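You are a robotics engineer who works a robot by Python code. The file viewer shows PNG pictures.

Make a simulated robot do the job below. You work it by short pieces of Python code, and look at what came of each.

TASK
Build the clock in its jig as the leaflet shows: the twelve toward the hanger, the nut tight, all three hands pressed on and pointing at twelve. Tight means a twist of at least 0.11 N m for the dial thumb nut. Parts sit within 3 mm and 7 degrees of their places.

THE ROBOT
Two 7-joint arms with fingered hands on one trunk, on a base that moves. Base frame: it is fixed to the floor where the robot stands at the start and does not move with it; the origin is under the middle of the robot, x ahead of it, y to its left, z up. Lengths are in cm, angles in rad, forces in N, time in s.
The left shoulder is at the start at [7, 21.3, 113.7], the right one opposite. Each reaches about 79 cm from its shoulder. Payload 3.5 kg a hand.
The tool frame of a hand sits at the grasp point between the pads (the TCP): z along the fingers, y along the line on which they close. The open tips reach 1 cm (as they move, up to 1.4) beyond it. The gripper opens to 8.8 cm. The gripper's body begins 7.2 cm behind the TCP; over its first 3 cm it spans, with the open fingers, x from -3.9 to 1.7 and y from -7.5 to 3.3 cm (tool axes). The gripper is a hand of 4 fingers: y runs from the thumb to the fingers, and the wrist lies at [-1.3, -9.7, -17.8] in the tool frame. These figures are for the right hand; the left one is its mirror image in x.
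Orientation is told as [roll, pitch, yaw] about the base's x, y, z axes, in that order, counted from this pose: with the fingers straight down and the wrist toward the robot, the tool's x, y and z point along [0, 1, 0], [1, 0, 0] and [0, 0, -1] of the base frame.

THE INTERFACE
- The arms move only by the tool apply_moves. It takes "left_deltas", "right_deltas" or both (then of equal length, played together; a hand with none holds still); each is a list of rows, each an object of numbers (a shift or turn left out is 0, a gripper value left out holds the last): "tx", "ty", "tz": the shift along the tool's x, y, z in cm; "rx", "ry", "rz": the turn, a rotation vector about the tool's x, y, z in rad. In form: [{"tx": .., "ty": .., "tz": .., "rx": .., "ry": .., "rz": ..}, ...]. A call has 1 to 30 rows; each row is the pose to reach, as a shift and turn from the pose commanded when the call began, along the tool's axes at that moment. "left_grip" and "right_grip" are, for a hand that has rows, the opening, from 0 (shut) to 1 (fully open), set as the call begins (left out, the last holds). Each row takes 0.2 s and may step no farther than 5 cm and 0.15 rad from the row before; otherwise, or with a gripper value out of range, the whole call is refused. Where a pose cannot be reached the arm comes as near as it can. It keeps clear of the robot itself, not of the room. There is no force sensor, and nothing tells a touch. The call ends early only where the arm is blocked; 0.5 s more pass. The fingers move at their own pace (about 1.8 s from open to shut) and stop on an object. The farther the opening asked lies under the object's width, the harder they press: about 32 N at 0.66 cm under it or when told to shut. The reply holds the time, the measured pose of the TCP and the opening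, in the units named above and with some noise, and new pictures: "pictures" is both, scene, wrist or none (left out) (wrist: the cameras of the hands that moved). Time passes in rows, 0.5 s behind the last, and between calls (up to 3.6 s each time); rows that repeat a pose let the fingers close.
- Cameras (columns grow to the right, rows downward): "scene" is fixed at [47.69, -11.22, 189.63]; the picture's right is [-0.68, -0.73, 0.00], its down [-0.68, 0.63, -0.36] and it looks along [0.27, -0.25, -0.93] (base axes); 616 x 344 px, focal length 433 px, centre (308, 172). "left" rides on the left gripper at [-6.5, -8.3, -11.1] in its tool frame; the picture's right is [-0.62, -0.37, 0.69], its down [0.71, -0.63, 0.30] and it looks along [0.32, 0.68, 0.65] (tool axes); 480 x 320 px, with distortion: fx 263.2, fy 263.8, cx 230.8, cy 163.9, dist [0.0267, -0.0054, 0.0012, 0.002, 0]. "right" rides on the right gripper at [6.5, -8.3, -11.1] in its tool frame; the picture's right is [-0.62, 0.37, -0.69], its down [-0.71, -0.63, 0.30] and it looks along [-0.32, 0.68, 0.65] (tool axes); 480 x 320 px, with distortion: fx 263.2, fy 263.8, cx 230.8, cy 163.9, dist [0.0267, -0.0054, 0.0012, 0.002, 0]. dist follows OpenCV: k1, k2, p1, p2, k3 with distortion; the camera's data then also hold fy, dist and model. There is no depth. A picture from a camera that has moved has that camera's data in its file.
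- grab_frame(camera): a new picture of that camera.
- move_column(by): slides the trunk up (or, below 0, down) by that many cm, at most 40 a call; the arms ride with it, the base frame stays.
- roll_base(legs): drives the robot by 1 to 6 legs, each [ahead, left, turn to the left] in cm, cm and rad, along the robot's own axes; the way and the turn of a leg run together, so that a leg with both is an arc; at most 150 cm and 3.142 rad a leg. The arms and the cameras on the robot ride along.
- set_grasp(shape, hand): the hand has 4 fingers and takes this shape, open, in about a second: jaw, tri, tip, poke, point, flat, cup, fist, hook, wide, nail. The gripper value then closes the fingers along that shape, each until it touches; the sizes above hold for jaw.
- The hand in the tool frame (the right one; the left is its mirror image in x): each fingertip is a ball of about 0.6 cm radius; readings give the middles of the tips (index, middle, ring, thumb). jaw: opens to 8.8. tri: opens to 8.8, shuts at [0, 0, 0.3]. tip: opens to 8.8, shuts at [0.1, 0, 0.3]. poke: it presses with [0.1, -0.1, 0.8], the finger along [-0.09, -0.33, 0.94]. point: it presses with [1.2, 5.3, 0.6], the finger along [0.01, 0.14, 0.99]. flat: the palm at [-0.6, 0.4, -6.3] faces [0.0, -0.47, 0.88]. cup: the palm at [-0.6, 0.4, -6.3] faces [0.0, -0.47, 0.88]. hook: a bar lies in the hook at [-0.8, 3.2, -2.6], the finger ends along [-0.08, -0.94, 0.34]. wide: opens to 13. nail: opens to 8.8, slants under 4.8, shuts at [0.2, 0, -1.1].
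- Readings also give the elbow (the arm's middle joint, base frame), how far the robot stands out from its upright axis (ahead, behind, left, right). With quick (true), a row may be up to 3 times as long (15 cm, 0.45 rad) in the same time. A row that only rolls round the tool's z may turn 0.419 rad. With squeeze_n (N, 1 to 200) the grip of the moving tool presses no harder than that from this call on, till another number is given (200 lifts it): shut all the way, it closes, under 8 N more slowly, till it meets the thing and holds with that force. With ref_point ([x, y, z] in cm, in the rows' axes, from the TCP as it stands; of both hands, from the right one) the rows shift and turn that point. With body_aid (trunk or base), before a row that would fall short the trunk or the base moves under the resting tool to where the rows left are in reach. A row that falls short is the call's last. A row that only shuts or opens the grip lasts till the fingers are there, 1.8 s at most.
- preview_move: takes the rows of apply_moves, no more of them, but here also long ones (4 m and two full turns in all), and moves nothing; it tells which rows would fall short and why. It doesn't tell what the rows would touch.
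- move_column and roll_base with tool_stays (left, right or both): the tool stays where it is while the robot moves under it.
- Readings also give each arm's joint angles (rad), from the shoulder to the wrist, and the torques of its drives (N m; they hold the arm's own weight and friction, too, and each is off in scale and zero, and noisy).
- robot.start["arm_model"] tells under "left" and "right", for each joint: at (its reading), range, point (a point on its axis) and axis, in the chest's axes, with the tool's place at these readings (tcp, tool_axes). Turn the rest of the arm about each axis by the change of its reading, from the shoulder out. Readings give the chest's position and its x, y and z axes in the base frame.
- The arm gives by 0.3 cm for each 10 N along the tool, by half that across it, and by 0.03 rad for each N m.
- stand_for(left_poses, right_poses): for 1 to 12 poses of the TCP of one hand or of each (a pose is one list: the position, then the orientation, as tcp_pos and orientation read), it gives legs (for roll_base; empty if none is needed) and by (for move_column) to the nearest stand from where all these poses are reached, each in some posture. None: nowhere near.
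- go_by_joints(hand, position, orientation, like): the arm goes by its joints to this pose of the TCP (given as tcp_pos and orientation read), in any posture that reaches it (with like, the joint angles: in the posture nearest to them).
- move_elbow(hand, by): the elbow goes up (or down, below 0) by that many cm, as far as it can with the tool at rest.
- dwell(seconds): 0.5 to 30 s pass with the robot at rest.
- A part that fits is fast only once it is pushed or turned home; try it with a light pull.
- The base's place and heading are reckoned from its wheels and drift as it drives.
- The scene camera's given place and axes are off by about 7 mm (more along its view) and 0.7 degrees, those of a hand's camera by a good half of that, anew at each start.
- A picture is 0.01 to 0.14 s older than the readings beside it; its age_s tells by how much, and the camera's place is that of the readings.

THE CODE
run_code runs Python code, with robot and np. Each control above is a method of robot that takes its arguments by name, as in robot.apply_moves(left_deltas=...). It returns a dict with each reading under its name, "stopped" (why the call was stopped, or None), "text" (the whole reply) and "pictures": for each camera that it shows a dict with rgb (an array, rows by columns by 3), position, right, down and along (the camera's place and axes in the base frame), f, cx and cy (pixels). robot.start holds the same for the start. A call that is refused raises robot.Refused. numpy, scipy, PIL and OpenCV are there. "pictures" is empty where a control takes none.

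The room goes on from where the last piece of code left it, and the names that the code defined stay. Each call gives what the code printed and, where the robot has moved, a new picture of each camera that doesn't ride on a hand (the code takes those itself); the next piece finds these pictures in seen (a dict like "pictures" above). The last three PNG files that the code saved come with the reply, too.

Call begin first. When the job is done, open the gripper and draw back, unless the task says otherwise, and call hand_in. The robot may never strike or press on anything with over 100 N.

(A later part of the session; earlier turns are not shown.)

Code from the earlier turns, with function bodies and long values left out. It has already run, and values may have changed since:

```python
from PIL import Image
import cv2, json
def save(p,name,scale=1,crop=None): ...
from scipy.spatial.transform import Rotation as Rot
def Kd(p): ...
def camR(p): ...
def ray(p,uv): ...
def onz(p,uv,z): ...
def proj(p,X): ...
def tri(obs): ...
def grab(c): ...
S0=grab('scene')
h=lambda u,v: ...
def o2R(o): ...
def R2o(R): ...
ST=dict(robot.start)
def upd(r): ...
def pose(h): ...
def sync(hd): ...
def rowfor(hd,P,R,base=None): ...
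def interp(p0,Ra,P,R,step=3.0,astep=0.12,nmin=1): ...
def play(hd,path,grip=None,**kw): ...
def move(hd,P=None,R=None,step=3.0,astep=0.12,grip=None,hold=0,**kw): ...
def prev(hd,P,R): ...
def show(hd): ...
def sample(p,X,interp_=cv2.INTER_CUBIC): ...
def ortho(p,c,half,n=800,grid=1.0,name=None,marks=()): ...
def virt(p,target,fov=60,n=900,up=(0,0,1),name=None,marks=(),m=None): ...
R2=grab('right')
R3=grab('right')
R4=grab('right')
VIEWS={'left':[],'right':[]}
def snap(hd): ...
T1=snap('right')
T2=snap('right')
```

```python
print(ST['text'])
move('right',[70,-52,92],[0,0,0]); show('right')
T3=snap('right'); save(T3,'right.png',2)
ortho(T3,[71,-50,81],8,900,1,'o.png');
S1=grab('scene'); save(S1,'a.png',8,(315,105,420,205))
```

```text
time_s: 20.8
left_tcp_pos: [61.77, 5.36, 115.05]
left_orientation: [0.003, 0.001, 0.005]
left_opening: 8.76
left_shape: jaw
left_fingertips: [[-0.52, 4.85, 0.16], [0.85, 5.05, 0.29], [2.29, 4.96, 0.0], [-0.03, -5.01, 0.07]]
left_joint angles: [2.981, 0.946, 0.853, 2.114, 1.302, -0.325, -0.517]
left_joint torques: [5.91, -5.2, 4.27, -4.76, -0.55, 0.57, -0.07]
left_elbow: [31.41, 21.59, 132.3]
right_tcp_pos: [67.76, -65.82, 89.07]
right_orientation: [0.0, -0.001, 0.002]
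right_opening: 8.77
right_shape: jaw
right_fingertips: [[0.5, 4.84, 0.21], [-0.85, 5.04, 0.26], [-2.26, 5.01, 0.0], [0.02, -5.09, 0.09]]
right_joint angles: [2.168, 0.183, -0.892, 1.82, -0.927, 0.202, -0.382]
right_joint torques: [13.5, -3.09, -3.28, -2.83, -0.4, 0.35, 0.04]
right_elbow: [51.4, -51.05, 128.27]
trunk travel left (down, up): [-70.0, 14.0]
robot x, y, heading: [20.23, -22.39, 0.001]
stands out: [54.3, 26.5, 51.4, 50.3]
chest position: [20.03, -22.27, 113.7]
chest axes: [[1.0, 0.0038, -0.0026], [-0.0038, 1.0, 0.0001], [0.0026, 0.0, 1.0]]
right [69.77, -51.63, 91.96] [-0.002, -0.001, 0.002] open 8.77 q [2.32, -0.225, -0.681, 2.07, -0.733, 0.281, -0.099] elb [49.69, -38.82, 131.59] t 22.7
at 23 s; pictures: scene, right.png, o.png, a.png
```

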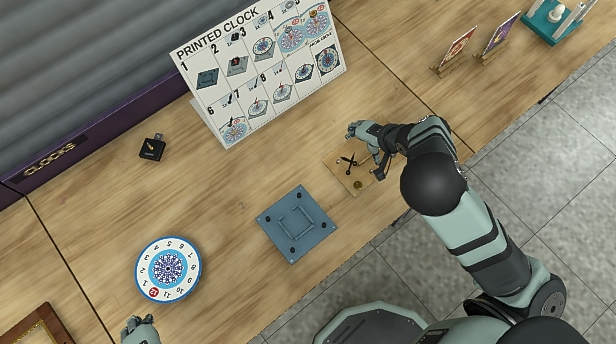

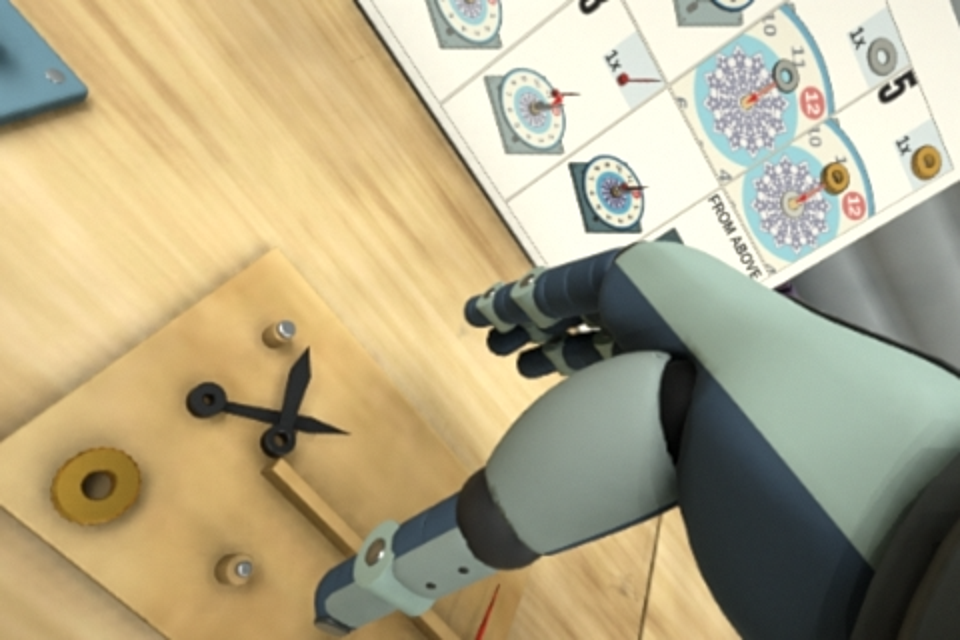

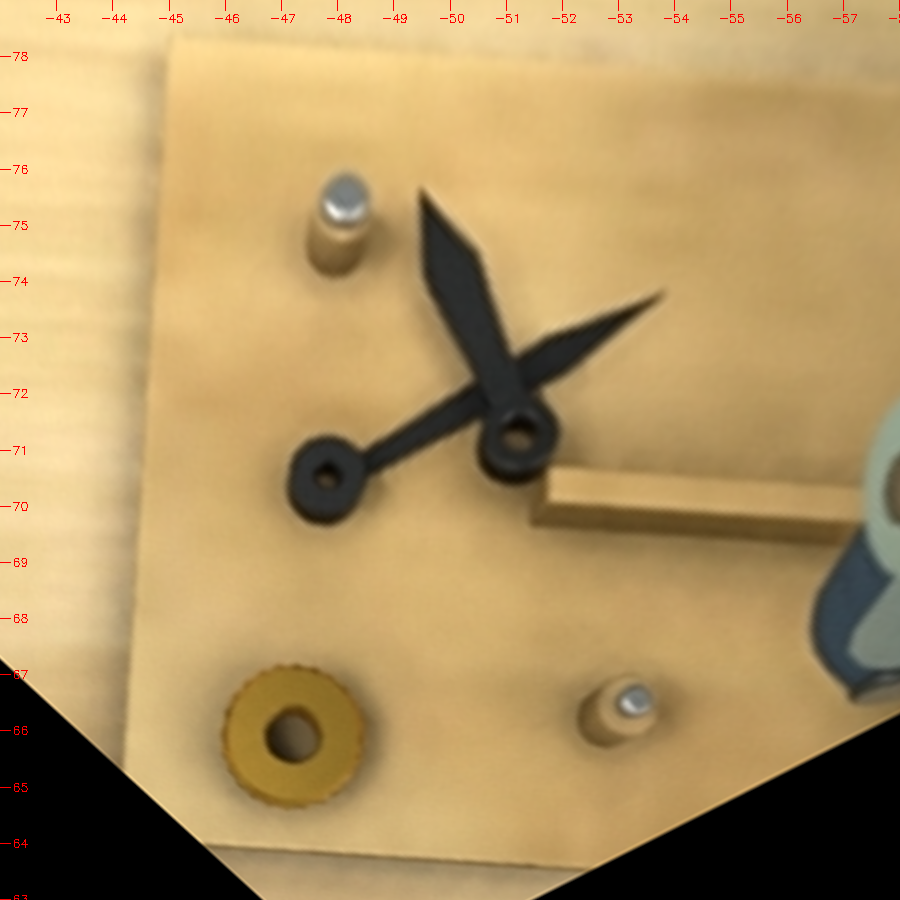

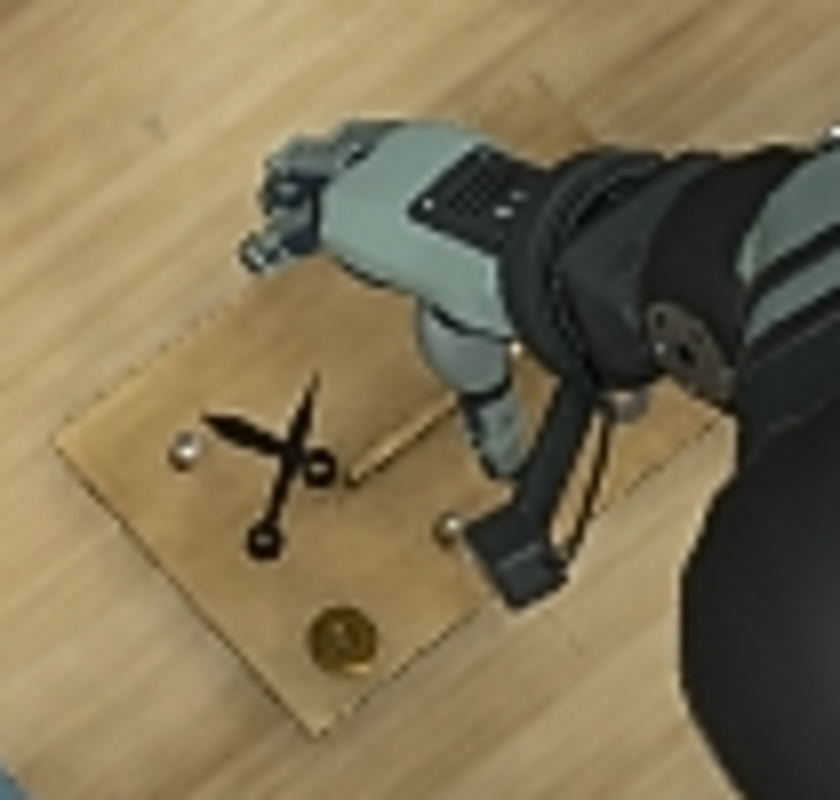

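```python
poses=[([72,-56,94],[0,0,0.5]),([74,-48,95],[0,0,0.9]),([70,-60,96],[0.3,-0.2,0.3]),([70,-60,95],[-0.3,0,0.2]),([68,-62,94],[0,0.2,-0.4]),([66,-58,96],[0,-0.1,-0.8]),([72,-42,96],[0,0.1,-0.3]),([72,-36,94],[0,0,0.1]),([72,-36,96],[0.2,0.1,0.6]),([75,-50,100],[0,-0.3,0.0])]
move('right',[70,-52,96])
for P,o in poses:
    t=prev('right',P,o)
    if not t.startswith('every'): print(P,o,t[:200]); continue
    move('right',P,o,hold=1); snap('right')
def sheet(ps,name,cols=3,sc=1):
    ims=[p['rgb'] if isinstance(p,dict) else p for p in ps]
    while len(ims)%cols: ims.append(np.zeros_like(ims[0]))
    im=np.vstack([np.hstack(ims[i:i+cols]) for i in range(0,len(ims),cols)]); save(im,name,sc)
sheet(VIEWS['right'][3:],'sheet.png'); show('right')
```

```text
right [74.71, -49.63, 100.16] [-0.005, -0.301, 0.004] open 8.77 q [2.656, 0.143, -0.234, 2.117, -0.229, 0.398, -0.269] elb [42.74, -48.34, 138.1] t 49.8
at 50 s; pictures: scene, sheet.png
```

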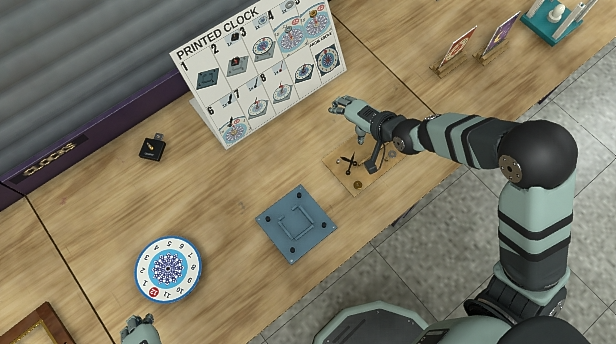

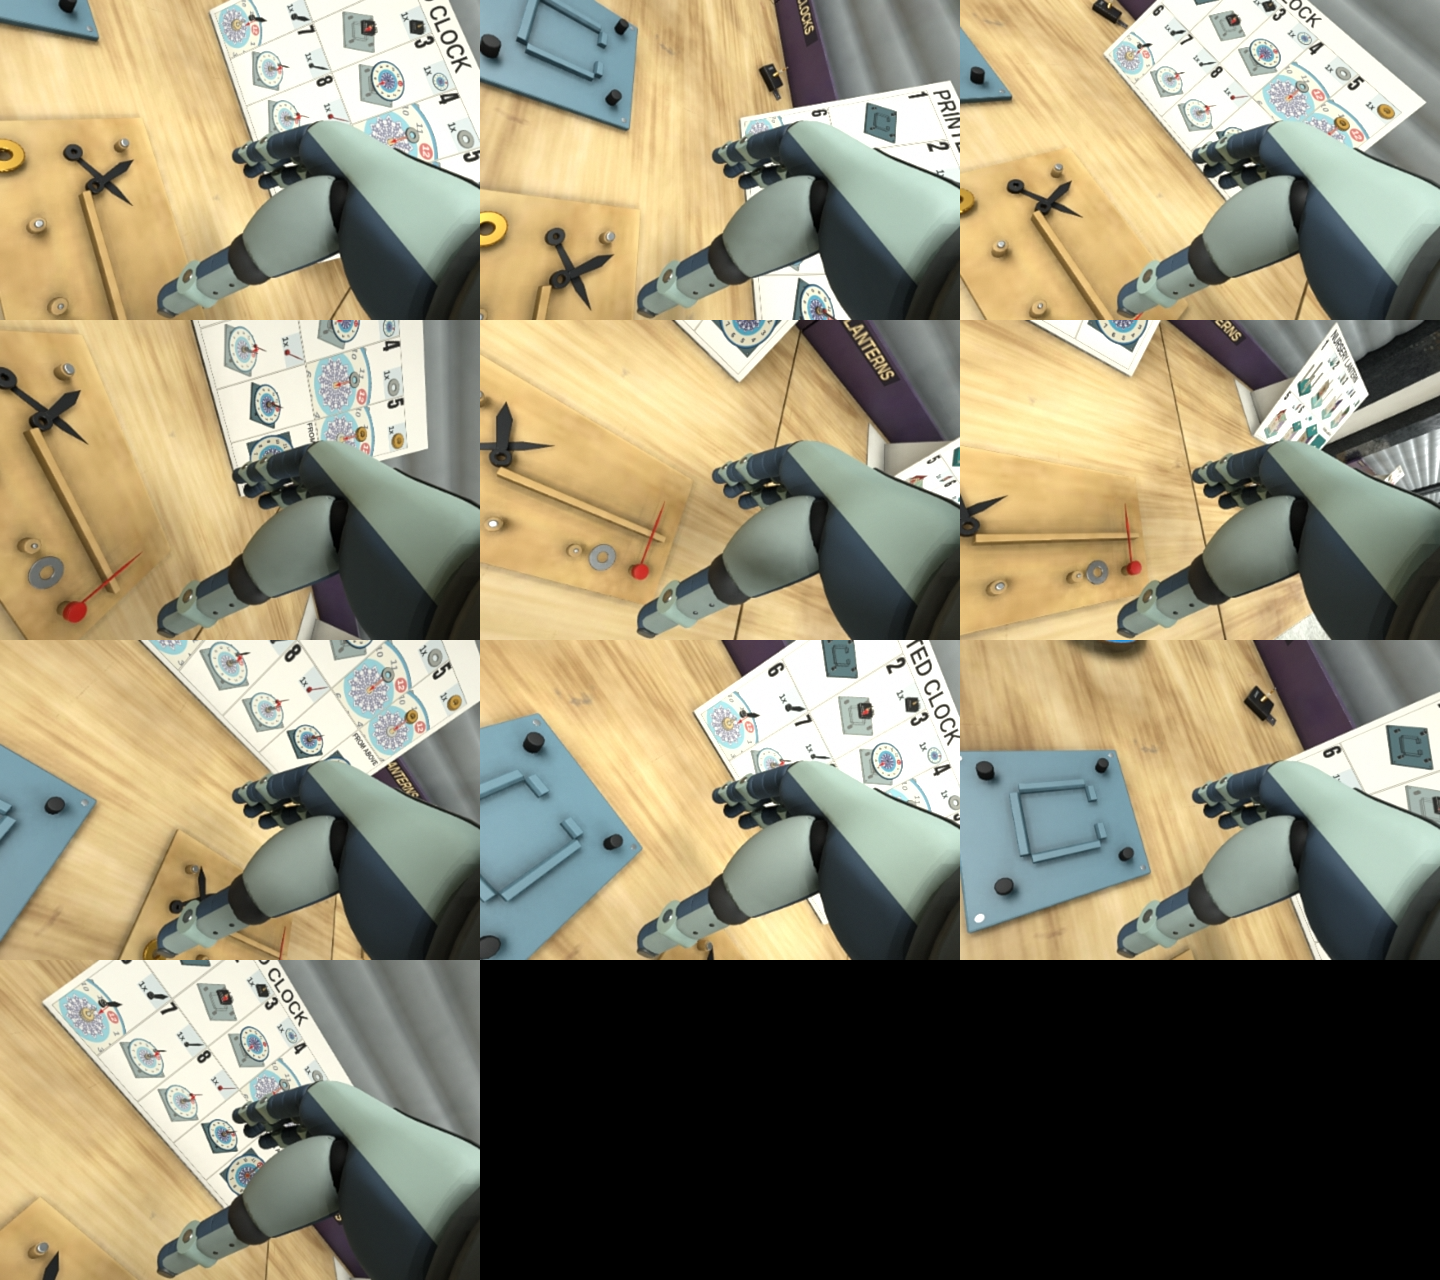

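```python
move('right',[62,-68,102],[0,0,0])
poses=[([72,0,104],[0,0,0]),([80,-2,96],[0,0,0]),([78,6,95],[0,0,-0.5]),([76,8,94],[0,-0.2,-0.9]),([80,-8,95],[0.3,-0.1,0.3]),([74,-16,96],[0,0,-0.3]),([72,-22,95],[0,0.1,-0.7]),([72,-20,94],[0.2,0,0.1]),([78,-26,98],[-0.2,-0.2,-0.5]),([78,-34,98],[0,-0.2,-0.8]),([90,-8,97],[0,-0.4,-0.4]),([74,-30,96],[0,0,-0.2])]
for P,o in poses:
    t=prev('left',P,o)
    if not t.startswith('every'): print(P,o,t[:200]); continue
    move('left',P,o,hold=1); snap('left')
sheet(VIEWS['left'],'sheet.png'); show('left')
```

```text
left [73.65, -29.85, 96.31] [-0.002, -0.003, -0.201] open 8.79 q [2.086, -0.073, 1.117, 1.489, 0.991, 0.089, -0.175] elb [52.72, -5.67, 126.85] t 82.5
at 82 s; pictures: scene, sheet.png
```

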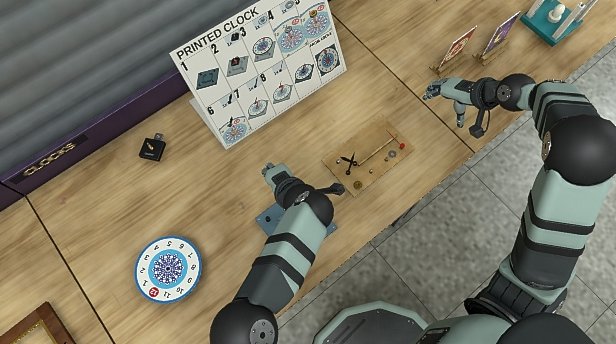

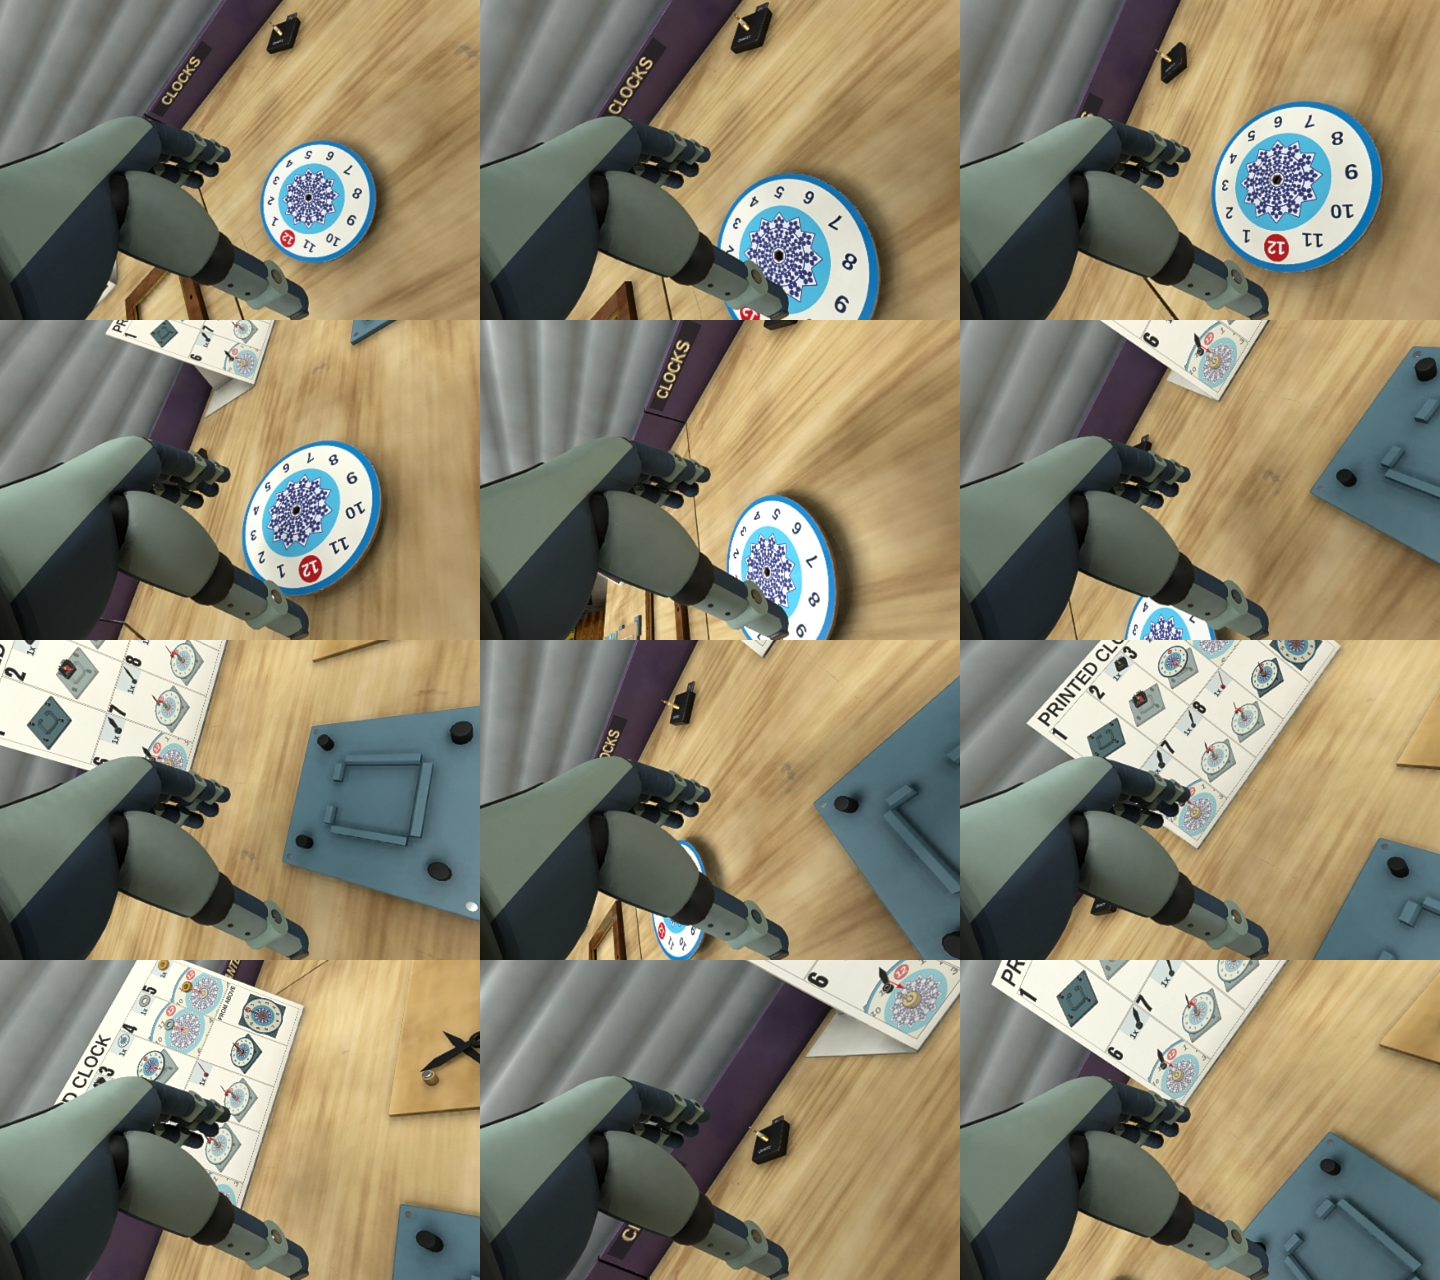

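```python
from scipy.optimize import least_squares
from scipy.sparse import lil_matrix
ALL=VIEWS['right']+VIEWS['left']
def handmask(hd):
    m=np.full((320,480),255,np.uint8)
    poly=np.array([[228,150],[260,128],[320,114],[350,118],[480,180],[480,320],[150,320],[155,290],[228,232],[255,195],[235,178]])
    if hd=='left': poly=np.array([[236,148],[200,125],[145,110],[110,116],[0,160],[0,320],[316,320],[312,288],[236,228],[208,195],[228,178]])
    cv2.fillPoly(m,[poly],0); return m
sift=cv2.SIFT_create(contrastThreshold=0.015)
def feats(p):
    g=cv2.cvtColor(p['rgb'],cv2.COLOR_RGB2GRAY); g=cv2.resize(g,None,fx=2,fy=2,interpolation=cv2.INTER_CUBIC)
    m=cv2.resize(handmask(p['hand']),None,fx=2,fy=2,interpolation=cv2.INTER_NEAREST)
    k,d=sift.detectAndCompute(g,m); uv=np.array([kk.pt for kk in k]); uv=(uv-0.25+0.5)/2-0.5
    d=np.sqrt(d/d.sum(1,keepdims=True))
    K,dd=Kd(p); n=cv2.undistortPoints(uv[:,None,:],K,dd)[:,0]
    return uv,d.astype('f4'),np.c_[n,np.ones(len(n))]
F=[feats(p) for p in ALL]; print([len(f[0]) for f in F])
bf=cv2.BFMatcher()
pairs=[]
for i in range(len(ALL)):
    for j in range(i+1,len(ALL)):
        for m,n in bf.knnMatch(F[i][1],F[j][1],k=2):
            if m.distance<0.75*n.distance:
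                a=camR(ALL[i])@F[i][2][m.queryIdx]; b=camR(ALL[j])@F[j][2][m.trainIdx]
                a/=np.linalg.norm(a);b/=np.linalg.norm(b)
                t=ALL[j]['position']-ALL[i]['position']; s=np.linalg.lstsq(np.c_[a,-b],t,rcond=None)[0]
                X=ALL[i]['position']+a*s[0]; e=np.linalg.norm(X-ALL[j]['position']-b*s[1])
                if s.min()>8 and s.max()<70 and e<1.2 and 79<X[2]<110: pairs.append((i,m.queryIdx,j,m.trainIdx))
print(len(pairs))
par={}
def find(a):
    while par.setdefault(a,a)!=a: a=par[a]
    return a
for i,a,j,b in pairs: par[find((i,a))]=find((j,b))
tr={}
for k in list(par): tr.setdefault(find(k),[]).append(k)
tracks=[t for t in tr.values() if len(t)>=3 and len({i for i,_ in t})==len(t)]
X0=[];T=[]
for t in tracks:
    X,e=tri([(ALL[i],F[i][0][a]) for i,a in t])
    if max(e)<1.0: X0.append(X);T.append(t)
X0=np.array(X0);print(len(T),np.bincount([i for t in T for i,_ in t]))
```

```text
[1766, 1034, 1774, 1993, 842, 1924, 1554, 791, 1217, 1745, 1666, 835, 1678, 1335, 1208, 1324, 1623, 982, 887, 1647, 624, 1950, 2290, 823, 1409]
16013
1366 [253  89 320 384 160 401 273  51  44 325 371 160 373 177 134 123 182  91 226 228 106 352 351 128 247]
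at 82 s; pictures: none, as the robot has not moved
```

```python
oi=np.array([i for t in T for i,_ in t]); op=np.array([k for k,t in enumerate(T) for _ in t]); on=np.array([F[i][2][a][:2] for t in T for i,a in t])
hi=np.array([0 if p['hand']=='right' else 1 for p in ALL]); NV=len(ALL)
def orth(R):
    u,_,v=np.linalg.svd(R);return u@v
CR=np.array([orth(camR(p)) for p in ALL]); CP=np.array([p['position'] for p in ALL])
def unpack(x): return x[:12].reshape(2,6),x[12:12+6*NV].reshape(NV,6),x[12+6*NV:].reshape(-1,3)
def cams(he,dv):
    R=Rot.from_rotvec(dv[:,3:]).as_matrix()@CR@Rot.from_rotvec(he[hi,3:]).as_matrix()
    P=CP+np.einsum('nij,nj->ni',CR,he[hi,:3])+dv[:,:3]; return R,P
def solveBA(keep,x0,sp=0.04,sa=0.0015,it=25):
    o_i,o_p,o_n=oi[keep],op[keep],on[keep]
    def rep(x):
        he,dv,X=unpack(x);R,P=cams(he,dv); c=np.einsum('nji,nj->ni',R[o_i],X[o_p]-P[o_i]); return (c[:,:2]/c[:,2:]-o_n)*263/0.4
    x=x0.copy(); nc=12+6*NV; NP=len(X0)
    w=np.r_[np.tile([1/.4]*3+[1/.007]*3,2),np.tile([1/sp]*3+[1/sa]*3,NV)]
    import scipy.sparse as sp_, scipy.sparse.linalg as spl
    for k in range(it):
        r=rep(x); wt=1/np.sqrt(1+(r**2).sum(1)/2); n=len(r); rows=np.arange(2*n).reshape(n,2); I=[];J=[];V=[]
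        for d in range(15):
            dx=np.zeros_like(x)
            if d<6: dx[[d,6+d]]=1e-5; col=hi[o_i]*6+d
            elif d<12: dx[12+d-6:nc:6]=1e-5; col=12+o_i*6+d-6
            else: dx[nc+d-12::3]=1e-5; col=nc+o_p*3+d-12
            g=(rep(x+dx)-r)/1e-5*wt[:,None]; I.append(rows.ravel());J.append(np.repeat(col,2));V.append(g.ravel())
        Jm=sp_.csr_matrix((np.concatenate(V),(np.concatenate(I),np.concatenate(J))),shape=(2*n,len(x)))
        W=np.r_[w**2,np.full(3*NP,1e-2)]; g=Jm.T@(r*wt[:,None]).ravel(); g[:nc]+=w**2*x[:nc]
        H=(Jm.T@Jm+sp_.diags(W)).tocsc(); x=x-spl.spsolve(H,g)
    cov=np.array([spl.spsolve(H,np.eye(len(x),1,-d)[:,0])[d] for d in range(12)])
    return x,np.linalg.norm(rep(x),axis=1)*0.4,np.sqrt(cov)
x0=np.r_[np.zeros(12+6*NV),X0.ravel()]
keep=np.ones(len(oi),bool)
x,e,sd=solveBA(keep,x0); print(np.median(e),np.mean(e>1.5))
he,dv,XB=unpack(x); print(he*[1,1,1,1000,1000,1000]); print(sd.reshape(2,6)*[1,1,1,1000,1000,1000]); print(dv*[1,1,1,1000,1000,1000])
m=(XB[:,2]<83)&(XB[:,0]<95); print(np.histogram(XB[m,2],bins=np.arange(80,83.2,.1)))
```

```text
0.1654963041258004 0.04307082357181474
[[ 0.155 -0.134 -0.187 -6.294 -0.67  -1.136]
 [-0.078  0.213  0.073  5.174 -1.934  2.22 ]]
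[[0.044 0.033 0.041 0.881 1.006 0.785]
 [0.05  0.035 0.039 0.953 1.001 0.763]]
[[-0.011 -0.013  0.029 -0.012 -0.434 -0.359]
 [ 0.04  -0.029 -0.039 -0.962  0.674  0.557]
 [-0.038  0.044  0.018  0.734 -1.477 -0.524]
 [ 0.045 -0.011  0.018 -1.742 -0.623 -0.414]
 [-0.048  0.029 -0.011  1.454  0.911 -1.295]
 [-0.013 -0.06  -0.002 -1.458 -0.103 -1.168]
 [ 0.1    0.007  0.043 -0.03  -0.43   0.787]
 [ 0.001 -0.006 -0.014  0.465 -0.066  0.237]
 [-0.036  0.082  0.01   0.822 -1.074  1.416]
 [ 0.06  -0.018 -0.038 -0.414  0.793  0.887]
 [-0.061  0.056 -0.032  1.405  1.478 -0.879]
 [-0.014 -0.029 -0.031  0.351  0.069 -0.383]
 [-0.004 -0.018  0.019 -1.244  0.606  0.588]
 [-0.019  0.001 -0.002 -0.578  0.877  0.561]
 [ 0.027 -0.039 -0.025 -0.788 -0.442 -2.663]
 [ 0.041 -0.019  0.017 -0.82  -0.426 -0.673]
 [-0.029  0.019  0.014 -0.261  0.667 -0.678]
 [-0.043 -0.004  0.008  0.423  0.02  -0.046]
 [-0.019  0.017  0.019  0.968 -1.187 -0.033]
 [-0.012  0.     0.    -0.282  0.072  0.27 ]
 [ 0.052  0.107  0.067  1.224 -0.631  2.093]
 [ 0.013  0.008 -0.024 -0.783  0.303  0.211]
 [ 0.035 -0.019  0.002  2.011 -0.773  0.976]
 [ 0.025 -0.029 -0.024 -0.014  1.275  0.326]
 [-0.093 -0.076 -0.022 -0.901 -0.362 -0.666]]
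(array([ 0,  0,  0,  0,  0,  0,  0,  0,  1,  1,  0,  0,  2,  2,  2,  6,  5,  7, 36, 79, 43, 13,  8,  7,  9, 10,  8,  7,  9,  4,  0,  0]), array([80. , 80.1, 80.2, 80.3, 80.4, 80.5, 80.6, 80.7, 80.8, 80.9, 81. , 81.1, 81.2, 81.3, 81.4, 81.5, 81.6, 81.7, 81.8, 81.9, 82. , 82.1, 82.2, 82.3, 82.4,
       82.5, 82.6, 82.7, 82.8, 82.9, 83. , 83.1, 83.2]))
at 82 s; pictures: none, as the robot has not moved
```

```python
HE={'right':he[0].copy(),'left':he[1].copy()}
def fix(p,hd,d=np.zeros(6)):
    if p.get('fixed'): return p
    q=dict(p); R=orth(camR(p)); q['position']=np.array(p['position'])+R@HE[hd][:3]+d[:3]
    R=Rot.from_rotvec(d[3:]).as_matrix()@R@Rot.from_rotvec(HE[hd][3:]).as_matrix()
    q['right'],q['down'],q['along']=R.T; q['fixed']=True; q['hand']=hd; return q
V=[fix(p,p['hand'],dv[i]) for i,p in enumerate(ALL)]
LOG=[]
def snap(hd,n=1):
    """picture(s) averaged, with corrected camera"""
    ps=[];tc=[]
    for i in range(n):
        if i==0: upd(robot.dwell(seconds=0.5))
        ps.append(grab(hd))
    p=dict(ps[0])
    if n>1:
        p['rgb']=np.mean([q['rgb'] for q in ps],0).round().astype('u1')
        for k in ['position','right','down','along']: p[k]=np.mean([q[k] for q in ps],0)
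    p=fix(p,hd); p['tcp']=pose(hd); LOG.append(p); return p
def sweep(views,c,half,zs,n=60):
    out=[]
    for z in zs:
        ims=[]
        for p in views:
            q=dict(p); q['rgb']=p['rgb']
            im=ortho(q,[c[0],c[1],z],half,n,0).astype(float).mean(2); im=im-cv2.GaussianBlur(im,(0,0),6); ims.append(im/np.linalg.norm(im))
        ims=np.array(ims).reshape(len(ims),-1); C=ims@ims.T; out.append((C.sum()-len(ims))/(len(ims)*(len(ims)-1)))
    i=int(np.argmax(out)); return round(zs[i],2),round(out[i],2)
def vis(c,half,views=None):
    o=[]
    for i,p in enumerate(views or V):
        uv=proj(p,[[c[0]+a*half,c[1]+b*half,c[2]] for a in(-1,0,1) for b in(-1,0,1)]); m=handmask(p['hand'])
        if (np.array(c)-p['position'])@p['along']>3 and (uv.min()>0) and uv[:,0].max()<479 and uv[:,1].max()<319 and all(m[int(v),int(u)] for u,v in uv): o.append(i)
    return o
zs=np.arange(80.5,84,0.05)
for nm,c,hf in [('table',[84,-28,81.5],3),('table',[85,-50,81.5],3),('table',[74,-40,81.5],2.5),('table',[85,-17,81.5],3),('table',[98,-10,81.5],3),('dial',[83,2.5,82],3),('tray',[74,-60,82],2),('washer',[65.5,-60,82],1.3),('nut',[65.6,-47,82],1.3)]:
    I=vis(c,hf); print(nm,c,I,sweep([V[i] for i in I],c,hf,zs) if len(I)>1 else None)
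```

```text
table [84, -28, 81.5] [4, 5, 10, 16, 18, 20, 21, 24] (np.float64(81.95), np.float64(0.9))
table [85, -50, 81.5] [0, 2, 3, 5, 6, 12, 21, 22, 24] (np.float64(81.95), np.float64(0.98))
table [74, -40, 81.5] [2, 3, 4, 5, 9, 19, 22, 24] (np.float64(82.0), np.float64(0.89))
table [85, -17, 81.5] [4, 11, 13, 16, 18, 20] (np.float64(81.95), np.float64(0.96))
table [98, -10, 81.5] [4, 11, 13, 14, 15, 17, 23] (np.float64(81.95), np.float64(0.96))
dial [83, 2.5, 82] [13, 15, 16] (np.float64(83.95), np.float64(0.7))
tray [74, -60, 82] [0, 1, 6, 7, 8, 22] (np.float64(82.7), np.float64(0.65))
washer [65.5, -60, 82] [1, 6, 7, 8] (np.float64(82.6), np.float64(0.53))
nut [65.6, -47, 82] [2] None
at 82 s; pictures: none, as the robot has not moved
```

```python
print(sweep([V[i] for i in [13,15,16]],[82,2.5,84],3,np.arange(83,86,0.02),100))
def multi(views,c,half,name,n=500,grid=1,cols=3,marks=()):
    ims=[ortho(p,c,half,n,grid,marks=marks) for p in views]; sheet(ims,name,cols)
multi([V[13],V[15]],[81.5,2.5,84.2],9,'a.png',700,2,2)
multi([V[4],V[11],V[19],V[10]],[70,-28,82.5],9,'b.png',650,2,2)
virt(V[23],[110,-13,83],25,700,name='c.png');
```

```text
(np.float64(84.12), np.float64(0.94))
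at 82 s; pictures: a.png, b.png, c.png
```

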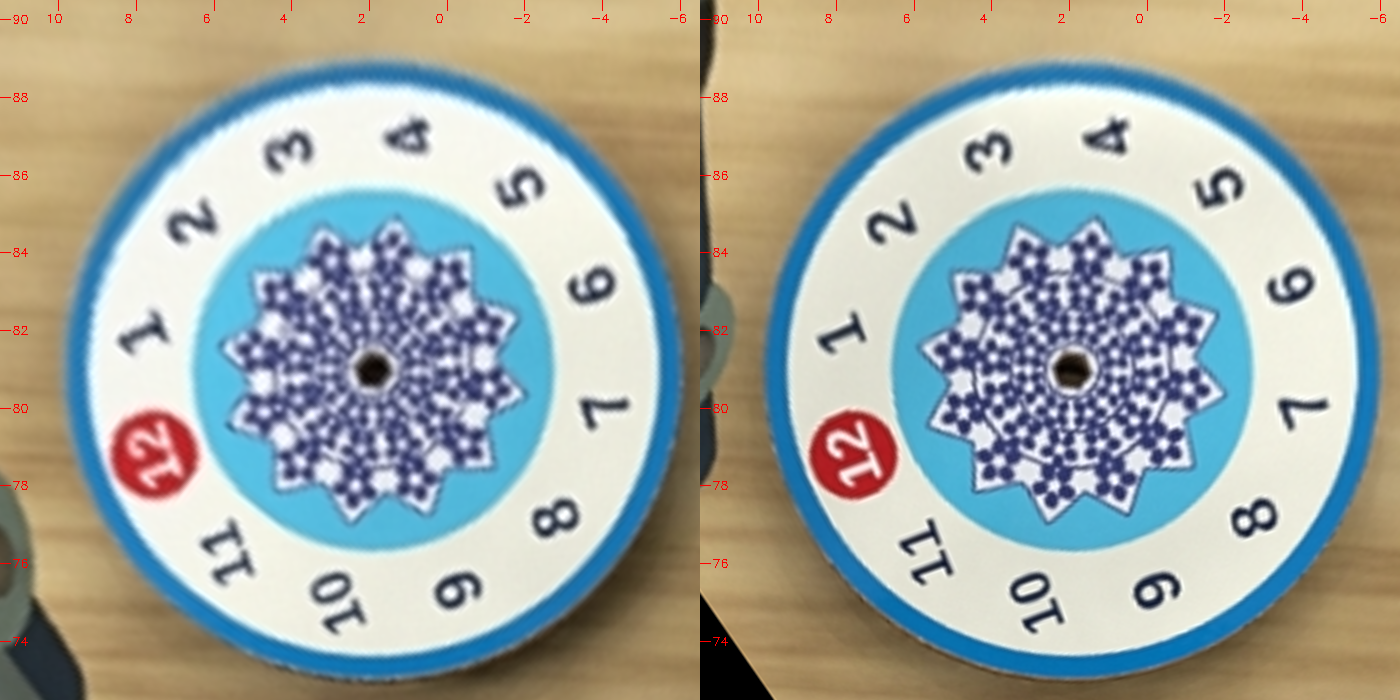

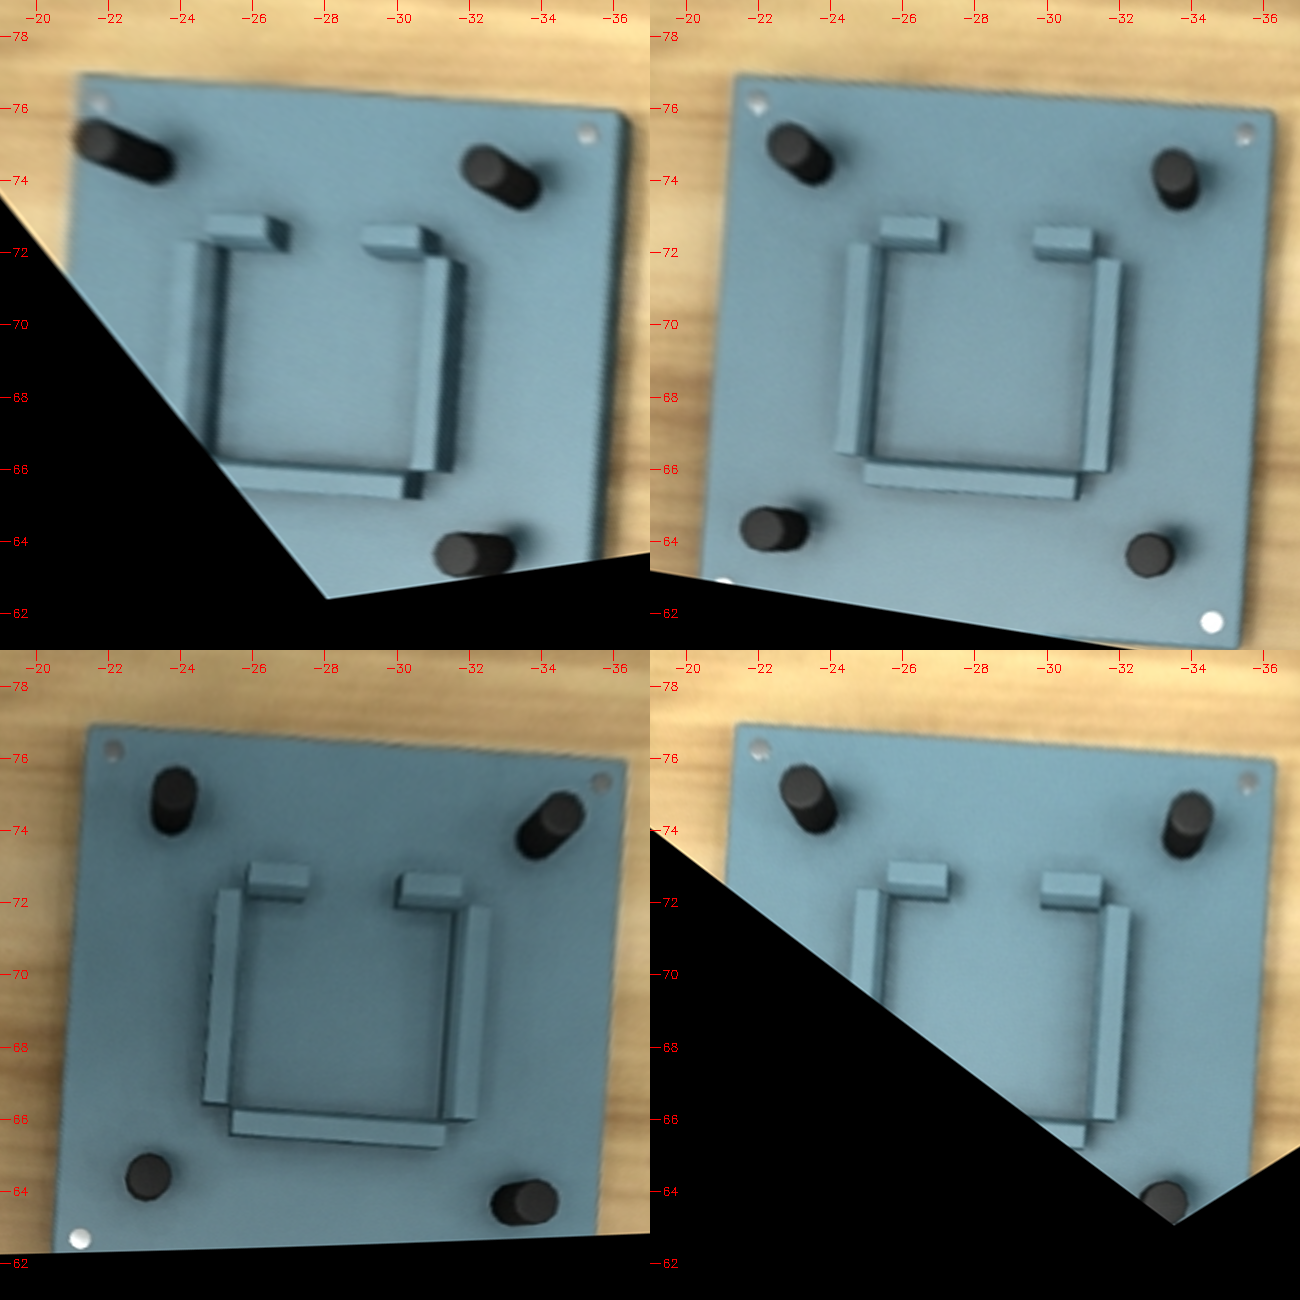

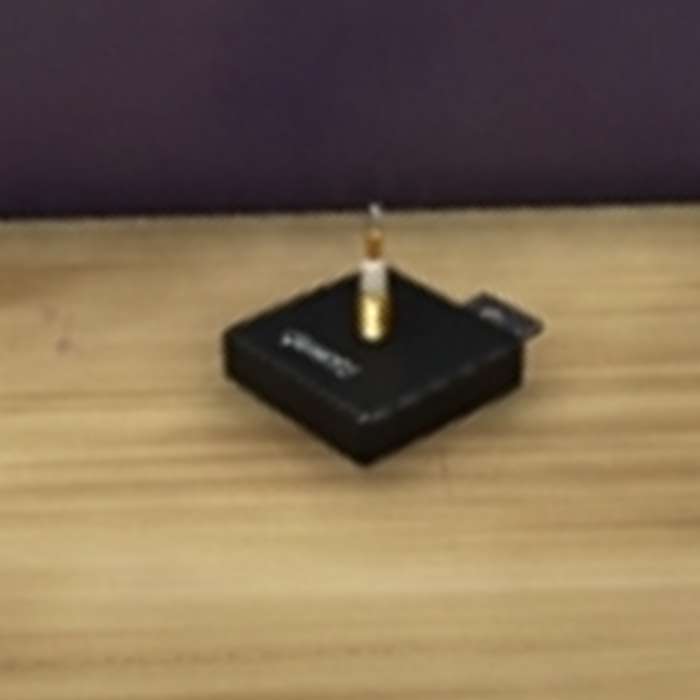

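```python
def o2w(c,half,n,uv): return np.array([c[0]+half-uv[1]/(n-1)*2*half,c[1]+half-uv[0]/(n-1)*2*half,c[2]])
def otri(views,c,half,n,uvs): return tri([(p,proj(p,o2w(c,half,n,uv))) for p,uv in zip(views,uvs) if uv is not None])
JV=[V[4],V[11],V[19],V[10]]; jc=[70,-28,82.5]
for nm,uvs in dict(NE=[(483,163),(523,168),(563,162),(541,162)],NW=[(97,140),(138,143),(176,138),(151,135)],SE=[(456,553),(498,555),(537,551),None],SW=[None,(113,529),(148,527),None],
  screwNE=[(587,132),(595,132),(601,132),(598,132)],wallE_NEcorner=[(449,258),(472,260),(490,258),(481,256)],wallE_NW=[(427,257),(449,259),(469,257),(459,255)],wallE_SE=[(435,470),(459,472),(476,471),(467,470)],wallW_NW=[(177,240),(198,242),(218,239),(206,239)],wallW_SW=[None,(185,452),(204,452),None],wallS_SW=[None,(214,483),(232,484),None],wallS_SE=[(403,498),(426,499),(446,498),(434,498)]).items(): print(nm,otri(JV,jc,9,650,uvs))
I=vis([110,-13,83],3);print(I)
multi([V[i] for i in [23,13,14,15,4,11]],[109,-13,83.6],6,'a.png',450,1,3)
```

```text
NE (array([ 73.639, -33.7  ,  84.258]), [0.04, 0.01, 0.01, 0.02])
NW (array([ 74.282, -23.725,  84.246]), [0.02, 0.02, 0.03, 0.03])
SE (array([ 63.622, -33.03 ,  84.282]), [0.03, 0.02, 0.01])
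SW (array([ 64.261, -23.021,  84.169]), [0.02, 0.02])
screwNE (array([ 75.174, -35.499,  82.83 ]), [0.01, 0.02, 0.02, 0.01])
wallE_NEcorner (array([ 71.505, -32.218,  83.445]), [0.03, 0.02, 0.04, 0.04])
wallE_NW (array([ 71.523, -31.632,  83.469]), [0.01, 0.0, 0.04, 0.03])
wallE_SE (array([ 65.832, -31.852,  83.435]), [0.05, 0.04, 0.05, 0.02])
wallW_NW (array([ 71.988, -24.923,  83.437]), [0.01, 0.02, 0.01, 0.01])
wallW_SW (array([ 66.337, -24.553,  83.413]), [0.03, 0.03])
wallS_SW (array([ 65.5  , -25.307,  83.359]), [0.04, 0.04])
wallS_SE (array([ 65.095, -30.999,  83.473]), [0.03, 0.02, 0.02, 0.01])
[4, 11, 13, 14, 15, 20, 23]
at 82 s; pictures: a.png
```

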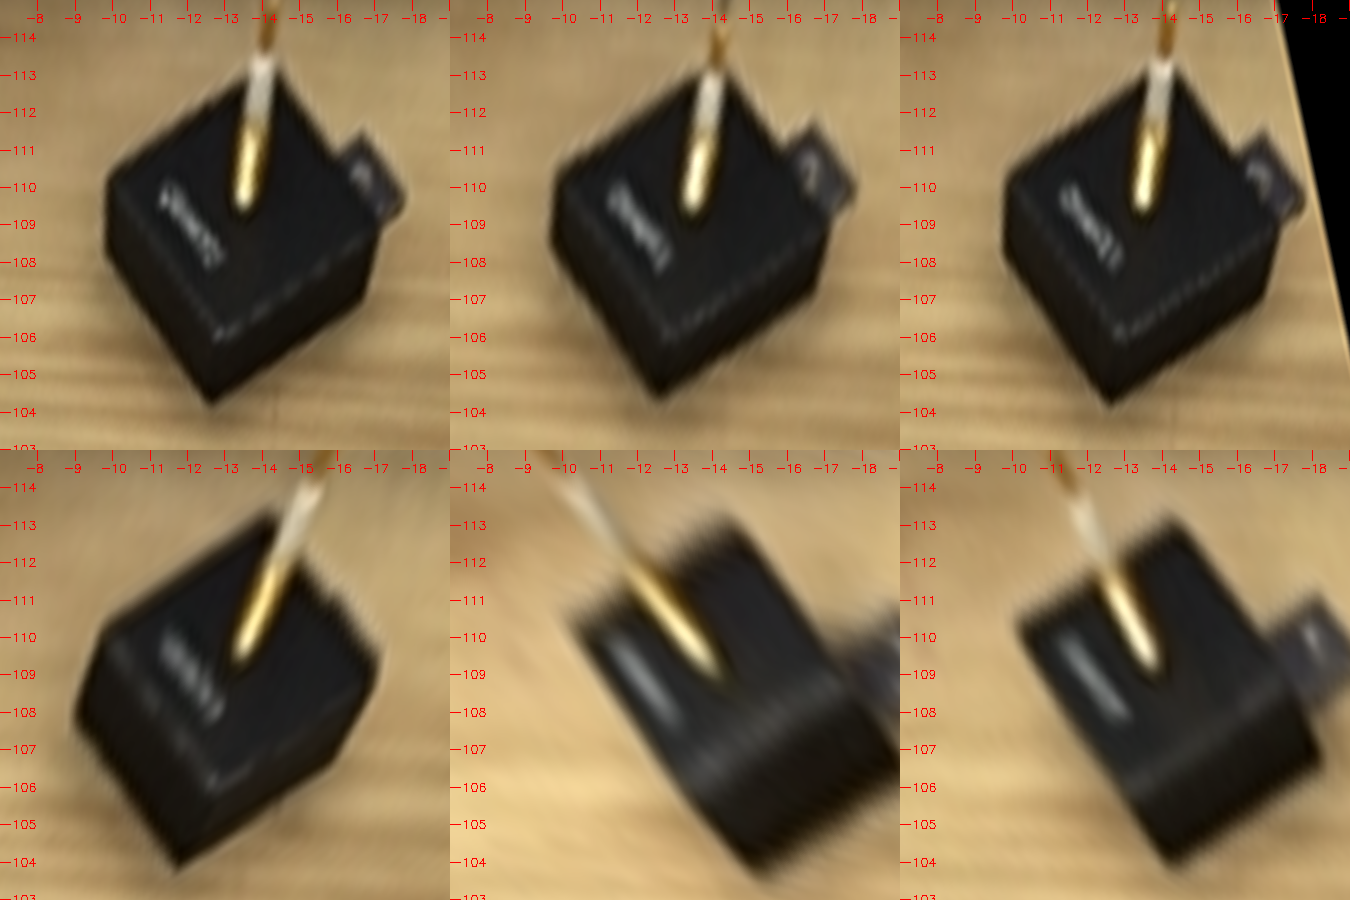

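```python
JIG=np.array([68.95,-28.37]);JTH=-0.0655;ZT=81.95
move('left',[66,-5,100],[0,0,0]); 
P,o=[68,-14,90],[0,-0.75,0.3]
print(prev('left',P,o))
print(onz(S0,(370,302),30),onz(S0,(370,302),20))
p=grab('scene');save(p,'a.png',3,(300,180,616,344))
```

```text
left hand would fall short: row 1 (row 1: joint 5 at its end (1 is at the shoulder); short by 4.4 cm and 0.262 rad; the last pose is in reach with the trunk moved by 5.0 cm; with body_aid the robot looks for a place from which the rows are in reach)
left fingertips at the last pose, as now bent (base frame): [[71.5, -13.2, 93.3], [71.3, -11.8, 93.3], [70.7, -10.5, 93.6], [64.4, -14.9, 86.7]]
[ 41.967 -35.855  30.   ] [ 41.609 -37.399  20.   ]
at 85 s; pictures: scene, a.png
```

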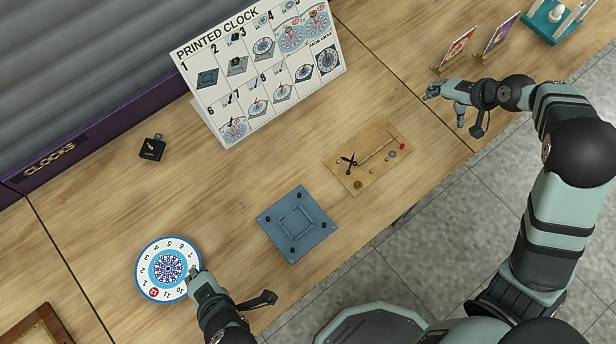

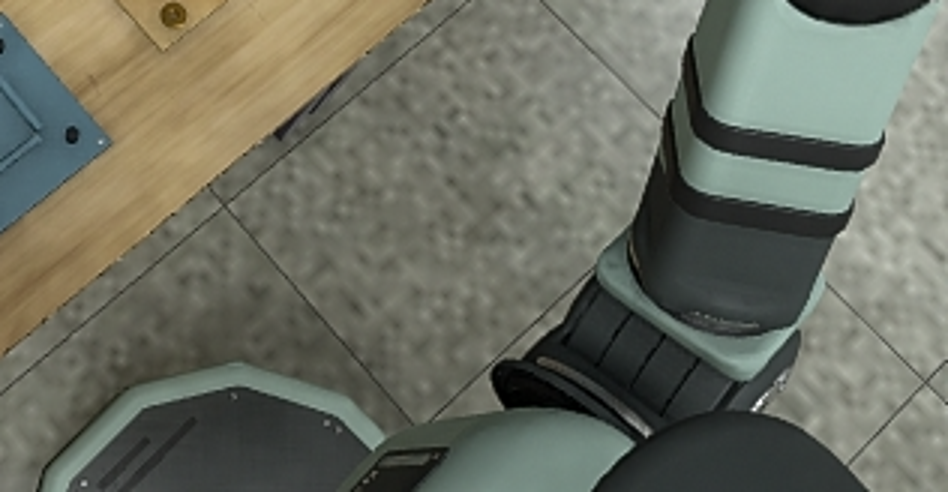

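```python
AM=robot.start['arm_model']
def fk(hd,q,full=False):
    m=AM[hd];R=np.eye(3);t=np.zeros(3);pts=[];axs=[]
    for i in range(7):
        a=np.array(m['axis'][i]);a=a/np.linalg.norm(a);p=np.array(m['point'][i]);pts.append(R@p+t);axs.append(R@a)
        Ri=Rot.from_rotvec(a*(q[i]-m['at'][i])).as_matrix(); t=R@(p-Ri@p)+t; R=R@Ri
    P=R@np.array(m['tcp'])+t; RR=R@np.array(m['tool_axes']).T
    return (P,RR,np.array(pts),np.array(axs)) if full else (P,RR)
def chest(base=None,z=None):
    if base is None: return np.array(ST['chest position']),np.array(ST['chest axes']).T
    return np.array([base[0],base[1],z]),Rot.from_euler('z',base[2]).as_matrix()
def ik(hd,P,R,ch,q0=None,tries=1,margin=0.05):
    R=np.array(R,float); R=o2R(R) if R.shape==(3,) else R
    Pc=ch[1].T@(np.array(P)-ch[0]);Rc=ch[1].T@R; rg=np.array(AM[hd]['range']);lo,hi_=rg[:,0]+margin,rg[:,1]-margin
    best=None
    for k in range(tries):
        q=np.array(q0 if q0 is not None else ST[hd+'_joint angles'],float) if k==0 else np.random.uniform(lo,hi_)
        q=np.clip(q,lo,hi_)
        for it in range(80):
            p,r,pts,ax=fk(hd,q,True); e=np.r_[Pc-p,20*Rot.from_matrix(Rc@r.T).as_rotvec()]
            if np.linalg.norm(e)<0.02:break
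            J=np.r_[np.cross(ax,p-pts).T,20*ax.T]; free=np.ones(7,bool)
            for _ in range(3):
                Jf=J*free; dq=Jf.T@np.linalg.solve(Jf@Jf.T+1.0*np.eye(6),e)
                bl=((q<=lo)&(dq<0))|((q>=hi_)&(dq>0))
                if not bl.any():break
                free&=~bl
            dq*=min(1,0.3/(np.abs(dq).max()+1e-9)); q=np.clip(q+dq,lo,hi_)
        er=np.linalg.norm(e)
        if best is None or er<best[0]: best=(er,q)
        if er<0.03:break
    return best
c=chest();p,r=fk('left',ST['left_joint angles']);print(c[0]+c[1]@p,ST['left_tcp_pos'],R2o(c[1]@r))
for base in [(28,-5,-0.8),(28,-10,-0.8),(30,-15,-0.6),(30,-15,-0.8),(32,-18,-0.6),(30,-20,-0.8),(34,-20,-0.5)]:
    for z in [105,113]:
        print(base,z,[ (round(e,2),q.round(2)) for e,q in [ik('left',[109.6,-13.5,83.3],[0,0,-0.96],chest(base,z))]])
```

```text
[ 65.68   -4.643 100.349] [65.69, -4.8, 100.21] [-0.007 -0.01  -0.006]
(28, -5, -0.8) 105 [(np.float64(0.0), array([ 1.74,  0.75,  0.75,  0.46,  0.47, -0.77, -1.4 ]))]
(28, -5, -0.8) 113 [(np.float64(0.02), array([ 1.44,  0.68,  0.76,  0.23,  0.19, -0.83, -1.22]))]
(28, -10, -0.8) 105 [(np.float64(0.0), array([ 1.81,  0.89,  0.74,  0.58,  0.5 , -0.75, -1.49]))]
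(28, -10, -0.8) 113 [(np.float64(0.01), array([ 1.55,  0.86,  0.78,  0.47,  0.25, -0.74, -1.35]))]
(30, -15, -0.6) 105 [(np.float64(0.01), array([ 1.76,  0.7 ,  0.77,  0.54,  0.47, -0.79, -1.48]))]
(30, -15, -0.6) 113 [(np.float64(0.01), array([ 1.51,  0.64,  0.8 ,  0.37,  0.25, -0.8 , -1.38]))]
(30, -15, -0.8) 105 [(np.float64(0.0), array([ 1.99,  1.09,  0.71,  0.84,  0.6 , -0.62, -1.62]))]
(30, -15, -0.8) 113 [(np.float64(0.01), array([ 1.73,  1.07,  0.71,  0.8 ,  0.29, -0.61, -1.46]))]
(32, -18, -0.6) 105 [(np.float64(0.02), array([ 1.88,  0.87,  0.78,  0.82,  0.53, -0.65, -1.55]))]
(32, -18, -0.6) 113 [(np.float64(0.0), array([ 1.66,  0.84,  0.79,  0.75,  0.31, -0.63, -1.47]))]
(30, -20, -0.8) 105 [(np.float64(0.01), array([ 2.03,  1.16,  0.68,  0.8 ,  0.64, -0.68, -1.73]))]
(30, -20, -0.8) 113 [(np.float64(0.0), array([ 1.75,  1.15,  0.66,  0.78,  0.26, -0.68, -1.51]))]
(34, -20, -0.5) 105 [(np.float64(0.01), array([ 1.88,  0.8 ,  0.8 ,  0.88,  0.52, -0.63, -1.54]))]
(34, -20, -0.5) 113 [(np.float64(0.0), array([ 1.67,  0.77,  0.81,  0.8 ,  0.32, -0.6 , -1.48]))]
at 85 s; pictures: none, as the robot has not moved
```

```python
print(ik('left',[69,-28.4,84],[0,0,-0.0655],chest((30,-15,-0.7),113)))
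move('left',[66,0,108],[0,0,0]); move('right',[56,-55,110],[0,0,0])
r=upd(robot.roll_base(legs=[[10,7,0],[0,0,-0.7]])); sync('left');sync('right'); print(ST['robot x, y, heading']); show('left');show('right')
print(prev('left',[109.6,-13.5,83.3],[0,0,-0.96]))
```

```text
(np.float64(0.005325990536824684), array([1.99 , 0.056, 0.866, 2.311, 1.407, 0.331, 1.259]))
[29.9, -15.46, -0.691]
left [79.86, -27.29, 108.12] [-0.004, -0.004, -0.699] open 8.79 q [2.581, 0.881, 1.059, 2.152, 1.25, -0.066, -0.353] elb [71.68, 5.14, 130.45] t 91.1
right [36.86, -63.03, 110.13] [-0.005, -0.001, -0.691] open 8.77 q [2.948, -0.351, -1.096, 2.388, -0.948, -0.335, -0.408] elb [31.88, -34.23, 141.44] t 91.1
every row is in reach
left fingertips at the last pose, as now bent (base frame): [[112.1, -17.8, 83.1], [113.3, -17.0, 83.0], [114.4, -16.2, 83.3], [106.8, -9.4, 83.2]]
at 91 s; pictures: scene
```

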